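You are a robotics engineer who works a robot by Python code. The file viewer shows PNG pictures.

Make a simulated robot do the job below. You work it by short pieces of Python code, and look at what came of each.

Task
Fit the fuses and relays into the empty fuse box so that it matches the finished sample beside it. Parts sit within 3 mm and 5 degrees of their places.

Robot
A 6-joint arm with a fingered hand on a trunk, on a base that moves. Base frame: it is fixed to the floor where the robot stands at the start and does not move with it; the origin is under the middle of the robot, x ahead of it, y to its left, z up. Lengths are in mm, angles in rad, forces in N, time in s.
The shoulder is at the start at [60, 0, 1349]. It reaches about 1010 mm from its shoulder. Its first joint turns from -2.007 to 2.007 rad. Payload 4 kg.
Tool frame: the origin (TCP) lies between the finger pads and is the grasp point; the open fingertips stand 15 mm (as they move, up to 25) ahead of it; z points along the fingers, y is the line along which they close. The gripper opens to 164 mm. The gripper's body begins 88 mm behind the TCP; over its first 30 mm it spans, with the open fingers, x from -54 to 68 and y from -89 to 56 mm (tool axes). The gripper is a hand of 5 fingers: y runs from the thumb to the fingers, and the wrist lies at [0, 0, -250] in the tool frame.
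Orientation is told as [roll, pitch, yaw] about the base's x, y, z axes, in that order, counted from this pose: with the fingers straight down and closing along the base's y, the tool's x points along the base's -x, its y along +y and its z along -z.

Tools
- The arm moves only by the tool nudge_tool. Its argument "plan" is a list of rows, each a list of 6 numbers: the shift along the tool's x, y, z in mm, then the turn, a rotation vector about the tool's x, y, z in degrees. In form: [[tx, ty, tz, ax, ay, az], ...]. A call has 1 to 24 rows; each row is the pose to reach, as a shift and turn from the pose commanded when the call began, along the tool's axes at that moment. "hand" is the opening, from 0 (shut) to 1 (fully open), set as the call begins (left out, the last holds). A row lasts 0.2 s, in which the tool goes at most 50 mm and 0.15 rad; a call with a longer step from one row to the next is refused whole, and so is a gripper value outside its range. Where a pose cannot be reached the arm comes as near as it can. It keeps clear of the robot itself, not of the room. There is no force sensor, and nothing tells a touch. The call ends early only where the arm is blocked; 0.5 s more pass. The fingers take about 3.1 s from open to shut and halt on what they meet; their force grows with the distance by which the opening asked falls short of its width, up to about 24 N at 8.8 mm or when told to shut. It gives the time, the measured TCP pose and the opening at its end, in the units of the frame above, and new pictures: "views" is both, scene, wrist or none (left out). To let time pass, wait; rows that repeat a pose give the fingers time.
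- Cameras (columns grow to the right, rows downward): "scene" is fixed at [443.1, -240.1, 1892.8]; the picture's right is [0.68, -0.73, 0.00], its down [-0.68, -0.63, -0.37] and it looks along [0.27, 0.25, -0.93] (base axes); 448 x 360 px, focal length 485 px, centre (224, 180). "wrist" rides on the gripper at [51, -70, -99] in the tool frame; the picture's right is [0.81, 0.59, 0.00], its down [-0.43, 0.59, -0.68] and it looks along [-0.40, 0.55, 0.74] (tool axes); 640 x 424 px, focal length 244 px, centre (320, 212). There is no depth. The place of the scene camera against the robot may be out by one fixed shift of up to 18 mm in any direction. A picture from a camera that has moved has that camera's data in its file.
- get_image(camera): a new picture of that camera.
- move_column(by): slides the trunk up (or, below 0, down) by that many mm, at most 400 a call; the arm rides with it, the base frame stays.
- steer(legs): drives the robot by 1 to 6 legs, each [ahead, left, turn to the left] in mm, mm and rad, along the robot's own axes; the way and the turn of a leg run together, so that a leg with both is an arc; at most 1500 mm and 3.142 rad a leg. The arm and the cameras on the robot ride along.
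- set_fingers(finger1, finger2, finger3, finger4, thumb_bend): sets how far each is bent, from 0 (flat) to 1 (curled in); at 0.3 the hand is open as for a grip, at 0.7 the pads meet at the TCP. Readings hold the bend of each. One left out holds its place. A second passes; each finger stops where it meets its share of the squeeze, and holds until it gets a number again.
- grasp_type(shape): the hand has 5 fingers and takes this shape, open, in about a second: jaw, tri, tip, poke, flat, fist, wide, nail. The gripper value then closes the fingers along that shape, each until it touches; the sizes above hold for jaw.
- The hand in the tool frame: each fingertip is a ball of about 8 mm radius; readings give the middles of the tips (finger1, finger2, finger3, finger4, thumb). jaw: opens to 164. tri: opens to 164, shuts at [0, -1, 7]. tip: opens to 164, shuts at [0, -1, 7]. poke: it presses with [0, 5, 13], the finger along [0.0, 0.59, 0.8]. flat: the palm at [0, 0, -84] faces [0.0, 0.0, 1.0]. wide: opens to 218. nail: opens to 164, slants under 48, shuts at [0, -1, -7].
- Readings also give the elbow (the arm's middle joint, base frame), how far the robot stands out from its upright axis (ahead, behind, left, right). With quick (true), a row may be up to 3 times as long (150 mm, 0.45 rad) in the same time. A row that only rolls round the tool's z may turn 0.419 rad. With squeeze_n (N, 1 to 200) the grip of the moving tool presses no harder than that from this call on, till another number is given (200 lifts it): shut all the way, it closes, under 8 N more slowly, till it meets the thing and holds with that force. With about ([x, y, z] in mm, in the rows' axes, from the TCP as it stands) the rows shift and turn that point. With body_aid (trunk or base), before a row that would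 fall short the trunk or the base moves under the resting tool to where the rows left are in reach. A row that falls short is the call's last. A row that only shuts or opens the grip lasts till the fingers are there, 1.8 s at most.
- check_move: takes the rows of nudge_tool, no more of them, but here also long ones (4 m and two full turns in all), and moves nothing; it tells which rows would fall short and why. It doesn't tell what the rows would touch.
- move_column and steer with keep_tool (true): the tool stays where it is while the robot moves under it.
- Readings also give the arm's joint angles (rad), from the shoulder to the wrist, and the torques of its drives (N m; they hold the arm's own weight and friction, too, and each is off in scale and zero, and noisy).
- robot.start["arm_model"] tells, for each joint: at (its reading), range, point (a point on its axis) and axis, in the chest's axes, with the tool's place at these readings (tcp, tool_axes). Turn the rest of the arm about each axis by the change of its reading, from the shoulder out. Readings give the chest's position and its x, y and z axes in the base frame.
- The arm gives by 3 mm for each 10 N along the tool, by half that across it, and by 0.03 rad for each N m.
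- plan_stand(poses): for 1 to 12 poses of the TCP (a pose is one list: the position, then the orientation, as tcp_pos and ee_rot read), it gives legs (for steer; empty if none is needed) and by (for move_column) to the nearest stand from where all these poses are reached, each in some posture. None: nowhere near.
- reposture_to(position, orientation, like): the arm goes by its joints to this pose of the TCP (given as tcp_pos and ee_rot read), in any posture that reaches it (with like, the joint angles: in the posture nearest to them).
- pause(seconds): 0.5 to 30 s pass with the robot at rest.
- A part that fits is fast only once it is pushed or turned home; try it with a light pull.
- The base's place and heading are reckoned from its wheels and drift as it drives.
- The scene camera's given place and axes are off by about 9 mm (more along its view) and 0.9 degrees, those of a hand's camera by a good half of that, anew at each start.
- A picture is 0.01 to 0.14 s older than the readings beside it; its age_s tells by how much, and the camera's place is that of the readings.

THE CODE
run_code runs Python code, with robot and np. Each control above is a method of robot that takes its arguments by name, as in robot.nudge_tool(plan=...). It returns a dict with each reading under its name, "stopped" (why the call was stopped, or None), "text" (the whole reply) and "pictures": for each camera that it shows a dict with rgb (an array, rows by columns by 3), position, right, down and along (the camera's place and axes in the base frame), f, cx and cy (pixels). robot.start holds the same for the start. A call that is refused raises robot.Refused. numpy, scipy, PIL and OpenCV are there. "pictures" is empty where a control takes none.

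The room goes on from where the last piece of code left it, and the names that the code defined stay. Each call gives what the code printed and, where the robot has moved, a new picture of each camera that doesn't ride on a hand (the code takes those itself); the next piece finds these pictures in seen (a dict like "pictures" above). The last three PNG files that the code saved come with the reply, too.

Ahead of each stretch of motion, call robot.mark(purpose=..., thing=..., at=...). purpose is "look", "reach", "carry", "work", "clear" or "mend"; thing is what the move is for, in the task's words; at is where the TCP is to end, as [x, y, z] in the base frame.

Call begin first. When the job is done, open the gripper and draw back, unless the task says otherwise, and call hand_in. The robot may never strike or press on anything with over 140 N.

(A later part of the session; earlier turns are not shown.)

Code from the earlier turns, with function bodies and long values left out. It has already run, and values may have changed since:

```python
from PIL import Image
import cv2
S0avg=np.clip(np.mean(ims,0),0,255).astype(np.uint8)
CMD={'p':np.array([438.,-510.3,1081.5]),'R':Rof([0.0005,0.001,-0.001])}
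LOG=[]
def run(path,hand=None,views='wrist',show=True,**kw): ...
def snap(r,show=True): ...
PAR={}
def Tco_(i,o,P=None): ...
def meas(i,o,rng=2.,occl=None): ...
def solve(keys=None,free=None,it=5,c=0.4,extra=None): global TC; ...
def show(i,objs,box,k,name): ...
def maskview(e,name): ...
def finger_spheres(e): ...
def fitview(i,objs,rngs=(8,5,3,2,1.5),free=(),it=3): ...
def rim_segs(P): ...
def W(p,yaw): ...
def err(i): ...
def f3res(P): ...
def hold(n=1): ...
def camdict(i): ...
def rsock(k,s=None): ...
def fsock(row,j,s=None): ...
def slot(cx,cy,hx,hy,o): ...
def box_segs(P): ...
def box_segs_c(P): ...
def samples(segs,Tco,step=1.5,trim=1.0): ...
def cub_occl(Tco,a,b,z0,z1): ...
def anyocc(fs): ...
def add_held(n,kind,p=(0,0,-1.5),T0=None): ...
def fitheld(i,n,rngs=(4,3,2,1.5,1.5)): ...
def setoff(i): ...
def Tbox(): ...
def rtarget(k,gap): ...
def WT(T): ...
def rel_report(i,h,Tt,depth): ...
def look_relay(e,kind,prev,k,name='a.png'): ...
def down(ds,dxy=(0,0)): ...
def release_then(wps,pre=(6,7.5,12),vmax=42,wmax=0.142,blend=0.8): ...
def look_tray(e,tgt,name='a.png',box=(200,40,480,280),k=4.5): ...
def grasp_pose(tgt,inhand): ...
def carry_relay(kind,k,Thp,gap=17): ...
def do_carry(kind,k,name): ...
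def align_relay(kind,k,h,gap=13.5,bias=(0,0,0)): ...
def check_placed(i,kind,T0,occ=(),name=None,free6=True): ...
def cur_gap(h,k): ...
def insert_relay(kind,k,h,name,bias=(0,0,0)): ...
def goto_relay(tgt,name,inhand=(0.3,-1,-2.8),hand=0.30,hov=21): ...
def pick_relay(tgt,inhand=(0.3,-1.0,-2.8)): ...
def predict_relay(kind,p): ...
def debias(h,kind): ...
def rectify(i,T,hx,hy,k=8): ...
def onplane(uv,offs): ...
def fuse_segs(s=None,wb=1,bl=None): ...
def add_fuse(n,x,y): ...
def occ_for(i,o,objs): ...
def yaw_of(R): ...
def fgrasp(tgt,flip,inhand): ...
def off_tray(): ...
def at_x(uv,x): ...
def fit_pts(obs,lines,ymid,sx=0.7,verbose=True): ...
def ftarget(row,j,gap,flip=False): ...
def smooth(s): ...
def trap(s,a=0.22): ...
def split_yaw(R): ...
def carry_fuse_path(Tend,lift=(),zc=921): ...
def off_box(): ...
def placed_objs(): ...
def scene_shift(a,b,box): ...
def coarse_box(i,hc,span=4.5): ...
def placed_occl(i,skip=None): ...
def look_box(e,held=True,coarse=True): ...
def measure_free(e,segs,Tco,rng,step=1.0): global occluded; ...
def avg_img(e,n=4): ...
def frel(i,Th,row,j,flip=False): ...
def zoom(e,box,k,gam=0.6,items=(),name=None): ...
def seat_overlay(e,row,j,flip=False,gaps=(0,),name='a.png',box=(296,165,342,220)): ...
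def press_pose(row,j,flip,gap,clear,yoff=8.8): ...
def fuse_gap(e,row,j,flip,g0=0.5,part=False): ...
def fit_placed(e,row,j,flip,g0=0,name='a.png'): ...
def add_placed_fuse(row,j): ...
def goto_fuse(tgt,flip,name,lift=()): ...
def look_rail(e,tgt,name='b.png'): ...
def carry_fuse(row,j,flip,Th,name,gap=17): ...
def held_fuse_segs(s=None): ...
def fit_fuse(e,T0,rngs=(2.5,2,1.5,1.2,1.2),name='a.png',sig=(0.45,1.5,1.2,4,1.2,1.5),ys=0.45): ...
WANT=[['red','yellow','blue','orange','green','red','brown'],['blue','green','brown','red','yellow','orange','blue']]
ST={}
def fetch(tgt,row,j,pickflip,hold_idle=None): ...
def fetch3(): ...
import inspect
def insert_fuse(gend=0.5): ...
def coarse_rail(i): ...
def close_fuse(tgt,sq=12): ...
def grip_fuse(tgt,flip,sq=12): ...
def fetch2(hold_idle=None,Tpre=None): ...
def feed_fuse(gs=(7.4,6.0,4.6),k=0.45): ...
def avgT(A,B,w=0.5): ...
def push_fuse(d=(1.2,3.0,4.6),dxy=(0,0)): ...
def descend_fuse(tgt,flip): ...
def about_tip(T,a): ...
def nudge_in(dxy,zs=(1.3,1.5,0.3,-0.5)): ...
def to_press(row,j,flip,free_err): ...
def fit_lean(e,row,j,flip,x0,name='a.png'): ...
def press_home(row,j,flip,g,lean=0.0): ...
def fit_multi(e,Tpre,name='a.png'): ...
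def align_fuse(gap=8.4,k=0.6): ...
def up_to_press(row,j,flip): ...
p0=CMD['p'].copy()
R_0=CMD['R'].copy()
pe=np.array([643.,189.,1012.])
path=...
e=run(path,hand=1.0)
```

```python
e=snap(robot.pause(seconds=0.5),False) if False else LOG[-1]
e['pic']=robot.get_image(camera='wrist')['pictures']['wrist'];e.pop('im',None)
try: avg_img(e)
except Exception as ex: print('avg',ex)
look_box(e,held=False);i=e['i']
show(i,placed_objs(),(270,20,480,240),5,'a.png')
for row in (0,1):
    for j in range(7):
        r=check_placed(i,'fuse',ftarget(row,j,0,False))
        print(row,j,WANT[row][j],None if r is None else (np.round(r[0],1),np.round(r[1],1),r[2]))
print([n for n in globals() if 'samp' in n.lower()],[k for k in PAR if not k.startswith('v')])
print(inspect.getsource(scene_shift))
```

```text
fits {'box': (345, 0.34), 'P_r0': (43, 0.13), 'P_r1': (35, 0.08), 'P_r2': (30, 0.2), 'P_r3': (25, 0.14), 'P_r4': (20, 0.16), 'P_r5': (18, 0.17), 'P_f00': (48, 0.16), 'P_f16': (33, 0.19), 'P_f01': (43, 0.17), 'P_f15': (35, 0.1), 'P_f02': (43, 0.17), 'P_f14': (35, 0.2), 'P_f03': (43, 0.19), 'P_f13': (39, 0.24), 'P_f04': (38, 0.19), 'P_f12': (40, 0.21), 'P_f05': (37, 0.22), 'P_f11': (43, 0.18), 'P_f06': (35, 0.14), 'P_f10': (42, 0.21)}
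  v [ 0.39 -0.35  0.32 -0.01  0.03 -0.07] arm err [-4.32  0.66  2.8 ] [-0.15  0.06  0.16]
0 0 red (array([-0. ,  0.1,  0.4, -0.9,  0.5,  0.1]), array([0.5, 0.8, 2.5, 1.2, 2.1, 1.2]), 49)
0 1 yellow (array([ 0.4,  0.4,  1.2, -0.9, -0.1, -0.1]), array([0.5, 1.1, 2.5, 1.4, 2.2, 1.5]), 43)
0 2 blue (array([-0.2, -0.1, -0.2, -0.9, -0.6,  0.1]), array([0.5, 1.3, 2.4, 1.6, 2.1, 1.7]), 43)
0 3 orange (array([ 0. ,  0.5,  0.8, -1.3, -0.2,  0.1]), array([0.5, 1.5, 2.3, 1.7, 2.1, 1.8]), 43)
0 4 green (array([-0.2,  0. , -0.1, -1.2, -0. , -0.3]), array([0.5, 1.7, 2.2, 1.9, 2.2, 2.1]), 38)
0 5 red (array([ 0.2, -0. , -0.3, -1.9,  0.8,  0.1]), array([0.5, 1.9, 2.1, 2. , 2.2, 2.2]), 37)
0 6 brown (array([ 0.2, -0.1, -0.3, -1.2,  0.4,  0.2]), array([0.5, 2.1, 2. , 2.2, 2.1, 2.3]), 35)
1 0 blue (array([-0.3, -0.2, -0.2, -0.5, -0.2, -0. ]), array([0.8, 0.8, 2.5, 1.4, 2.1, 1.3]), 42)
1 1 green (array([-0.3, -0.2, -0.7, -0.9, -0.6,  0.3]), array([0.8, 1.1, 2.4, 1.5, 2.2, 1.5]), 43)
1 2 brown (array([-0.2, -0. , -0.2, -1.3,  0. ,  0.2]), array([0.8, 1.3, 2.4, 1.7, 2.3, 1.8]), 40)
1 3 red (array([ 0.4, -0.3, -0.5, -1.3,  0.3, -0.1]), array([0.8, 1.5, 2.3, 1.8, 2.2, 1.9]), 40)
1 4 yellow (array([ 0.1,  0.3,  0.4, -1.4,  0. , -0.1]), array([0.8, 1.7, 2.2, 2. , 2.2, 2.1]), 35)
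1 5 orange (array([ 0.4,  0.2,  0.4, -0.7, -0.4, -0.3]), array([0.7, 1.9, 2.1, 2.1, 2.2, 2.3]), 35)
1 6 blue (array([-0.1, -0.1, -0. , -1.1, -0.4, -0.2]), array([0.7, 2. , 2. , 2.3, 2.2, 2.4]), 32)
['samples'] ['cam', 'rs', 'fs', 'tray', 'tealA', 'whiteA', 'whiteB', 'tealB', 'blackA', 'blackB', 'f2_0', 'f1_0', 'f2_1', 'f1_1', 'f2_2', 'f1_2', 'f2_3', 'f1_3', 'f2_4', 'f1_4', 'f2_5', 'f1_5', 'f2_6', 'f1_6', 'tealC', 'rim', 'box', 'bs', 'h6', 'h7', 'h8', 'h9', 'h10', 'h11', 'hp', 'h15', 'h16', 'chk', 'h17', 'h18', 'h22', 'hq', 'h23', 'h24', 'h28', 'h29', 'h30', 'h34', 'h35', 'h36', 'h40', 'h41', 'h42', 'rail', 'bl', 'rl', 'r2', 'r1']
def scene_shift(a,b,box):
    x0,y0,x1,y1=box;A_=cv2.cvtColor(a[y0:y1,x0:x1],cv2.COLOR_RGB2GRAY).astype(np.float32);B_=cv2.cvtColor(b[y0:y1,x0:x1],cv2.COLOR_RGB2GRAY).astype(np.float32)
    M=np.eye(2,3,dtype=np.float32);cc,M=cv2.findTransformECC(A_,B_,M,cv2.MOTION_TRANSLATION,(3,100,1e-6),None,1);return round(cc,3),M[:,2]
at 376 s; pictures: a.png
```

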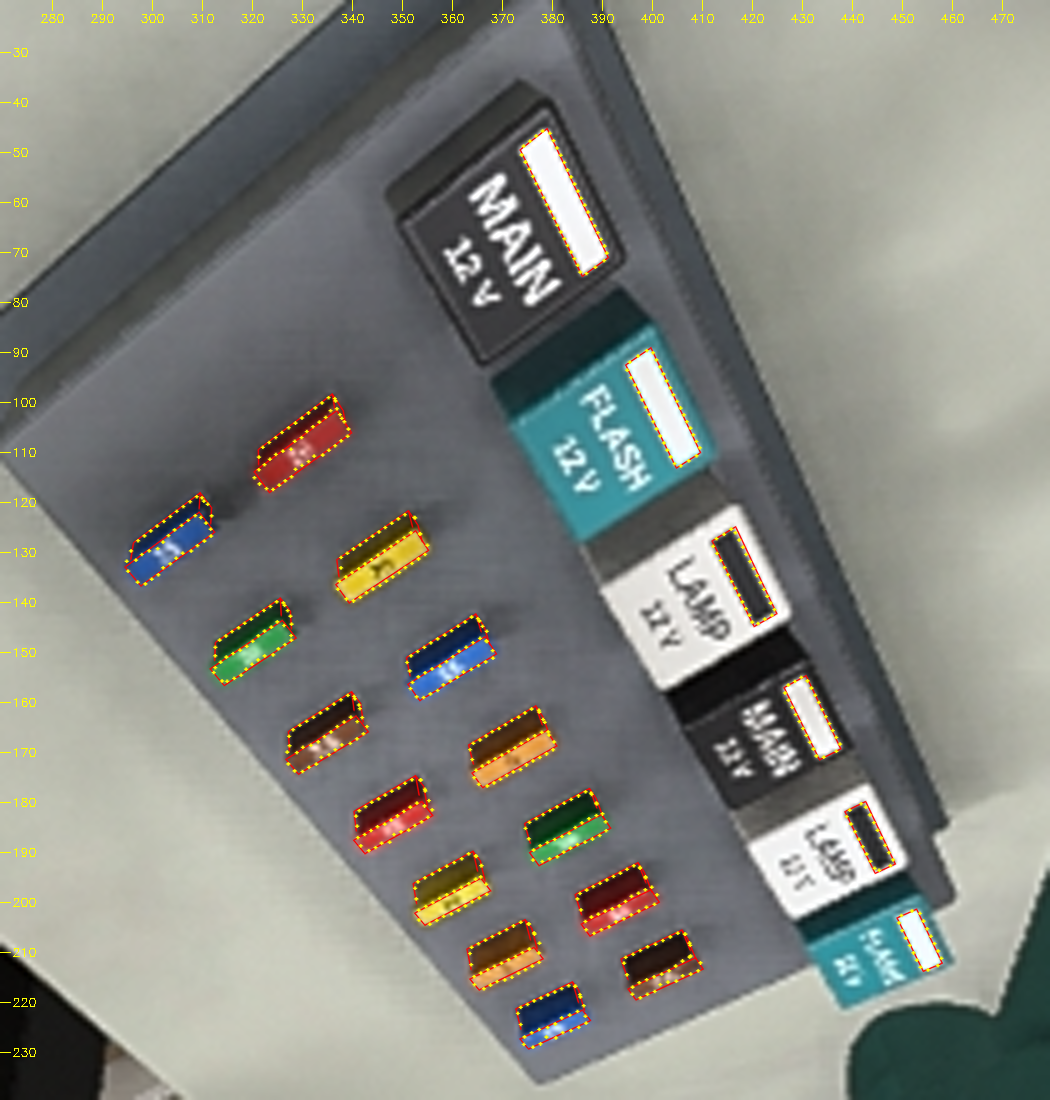

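```python
pics=[robot.get_image(camera='scene')['pictures']['scene'] for _ in range(8)];sp=pics[-1]
now=np.mean([p['rgb'].astype(np.float32) for p in pics],0)
S0=np.array(S0avg,np.float32)
print('sample',scene_shift(S0,now,(160,45,198,112)),'tray',scene_shift(S0,now,(340,240,425,330)),'box corner',scene_shift(S0,now,(178,232,240,260)))
def back(u,v,z,P=sp):
    d=np.array(P['along'])+np.array(P['right'])*(u-P['cx'])/P['f']+np.array(P['down'])*(v-P['cy'])/P['f'];o=np.array(P['position']);return o+d*(z-o[2])/d[2]
def rect_(im,P,c,yaw,z=878,s=3.2):
    a=np.radians(yaw);ex=np.array([np.cos(a),np.sin(a),0]);ey=np.array([-np.sin(a),np.cos(a),0])
    yy,xx=np.meshgrid(np.arange(135,-135,-1/s),np.arange(80,-80,-1/s));X=np.r_[c[:2],z]+xx[...,None]*ex+yy[...,None]*ey-np.array(P['position'])
    w=X@np.array(P['along']);u=P['cx']+P['f']*(X@np.array(P['right']))/w;v=P['cy']+P['f']*(X@np.array(P['down']))/w
    return np.clip(cv2.remap(np.asarray(im,np.float32),(u-.5).astype(np.float32),(v-.5).astype(np.float32),cv2.INTER_CUBIC),0,255).astype(np.uint8)
a,b=back(104,98,893),back(148,41,893);d=a-b;yaw=np.degrees(np.arctan2(d[1],d[0]))-90;print(a,b,yaw)
if abs(((yaw+180)%360)-180)>180: pass
mid=(a+b)/2
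outs=[]
for yw in (yaw,yaw+180):
    c=mid-38*np.array([np.cos(np.radians(yw)),np.sin(np.radians(yw)),0]);outs.append((c,yw))
cs=back(147,83,872);c,yw=min(outs,key=lambda o:np.linalg.norm(o[0][:2]-cs[:2]));print(c,yw)
Image.fromarray(np.vstack([rect_(S0*1.25,sp,c,yw),rect_(now*1.25,sp,back(180,196,878),0)])).save('a.png')
best=[]
for k,E in enumerate(LOG):
    P=E['pic'];X=np.r_[c[:2],878]-np.array(P['position']);w=X@np.array(P['along'])
    if w>50:
        u=P['cx']+P['f']*(X@np.array(P['right']))/w;v=P['cy']+P['f']*(X@np.array(P['down']))/w
        if 40<u<600 and 30<v<400: best.append((round(float(np.linalg.norm(X))),k,round(u),round(v)))
print(sorted(best)[:40])
```

```text
sample (0.999, array([-0.02, -0.02], dtype=float32)) tray (0.678, array([ 0.24, -0.2 ], dtype=float32)) box corner (0.997, array([-0.06,  0.05], dtype=float32))
[695.23 383.38 893.  ] [880.8  425.78 893.  ] -257.1276540339972
[796.48 367.53 893.  ] -257.1276540339972
[(333, 53, 309, 359), (333, 54, 308, 361), (333, 57, 309, 360), (336, 52, 309, 356), (336, 55, 310, 355), (336, 56, 309, 355), (350, 51, 318, 320), (350, 59, 316, 342), (351, 58, 317, 335), (354, 60, 318, 333), (359, 74, 329, 351), (361, 76, 331, 351), (362, 73, 325, 347), (362, 75, 328, 346), (369, 78, 328, 349), (374, 77, 330, 342), (381, 92, 335, 359), (382, 94, 335, 359), (384, 93, 335, 358), (386, 91, 337, 350), (390, 96, 340, 355), (397, 95, 342, 348), (402, 113, 351, 375), (403, 112, 351, 373), (404, 111, 352, 371), (407, 110, 347, 355), (415, 115, 351, 360), (420, 114, 351, 354), (432, 130, 356, 353), (432, 131, 356, 358), (432, 132, 356, 361), (433, 129, 359, 360), (438, 134, 361, 363), (443, 133, 360, 357), (451, 152, 370, 371), (452, 151, 370, 371), (453, 150, 368, 372), (455, 149, 366, 363), (464, 154, 369, 368), (468, 153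, 371, 363)]
at 376 s; pictures: a.png
```

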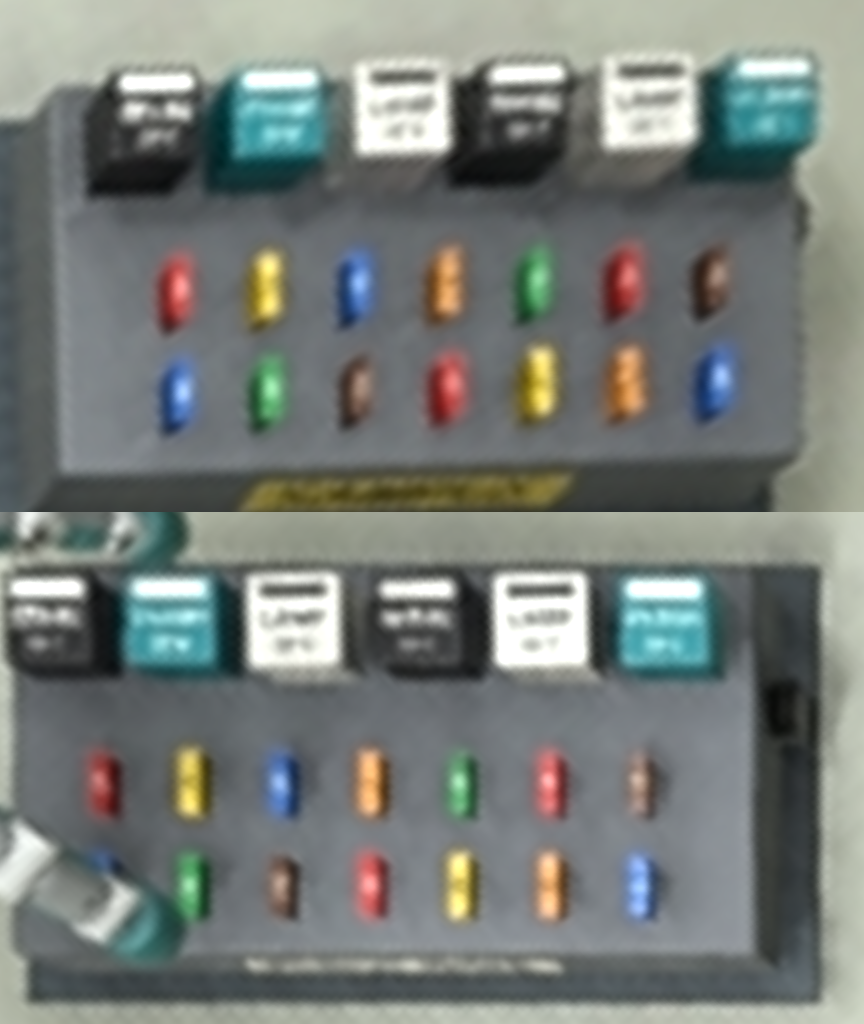

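Request:
hand_in()

```text
Handed in.
```

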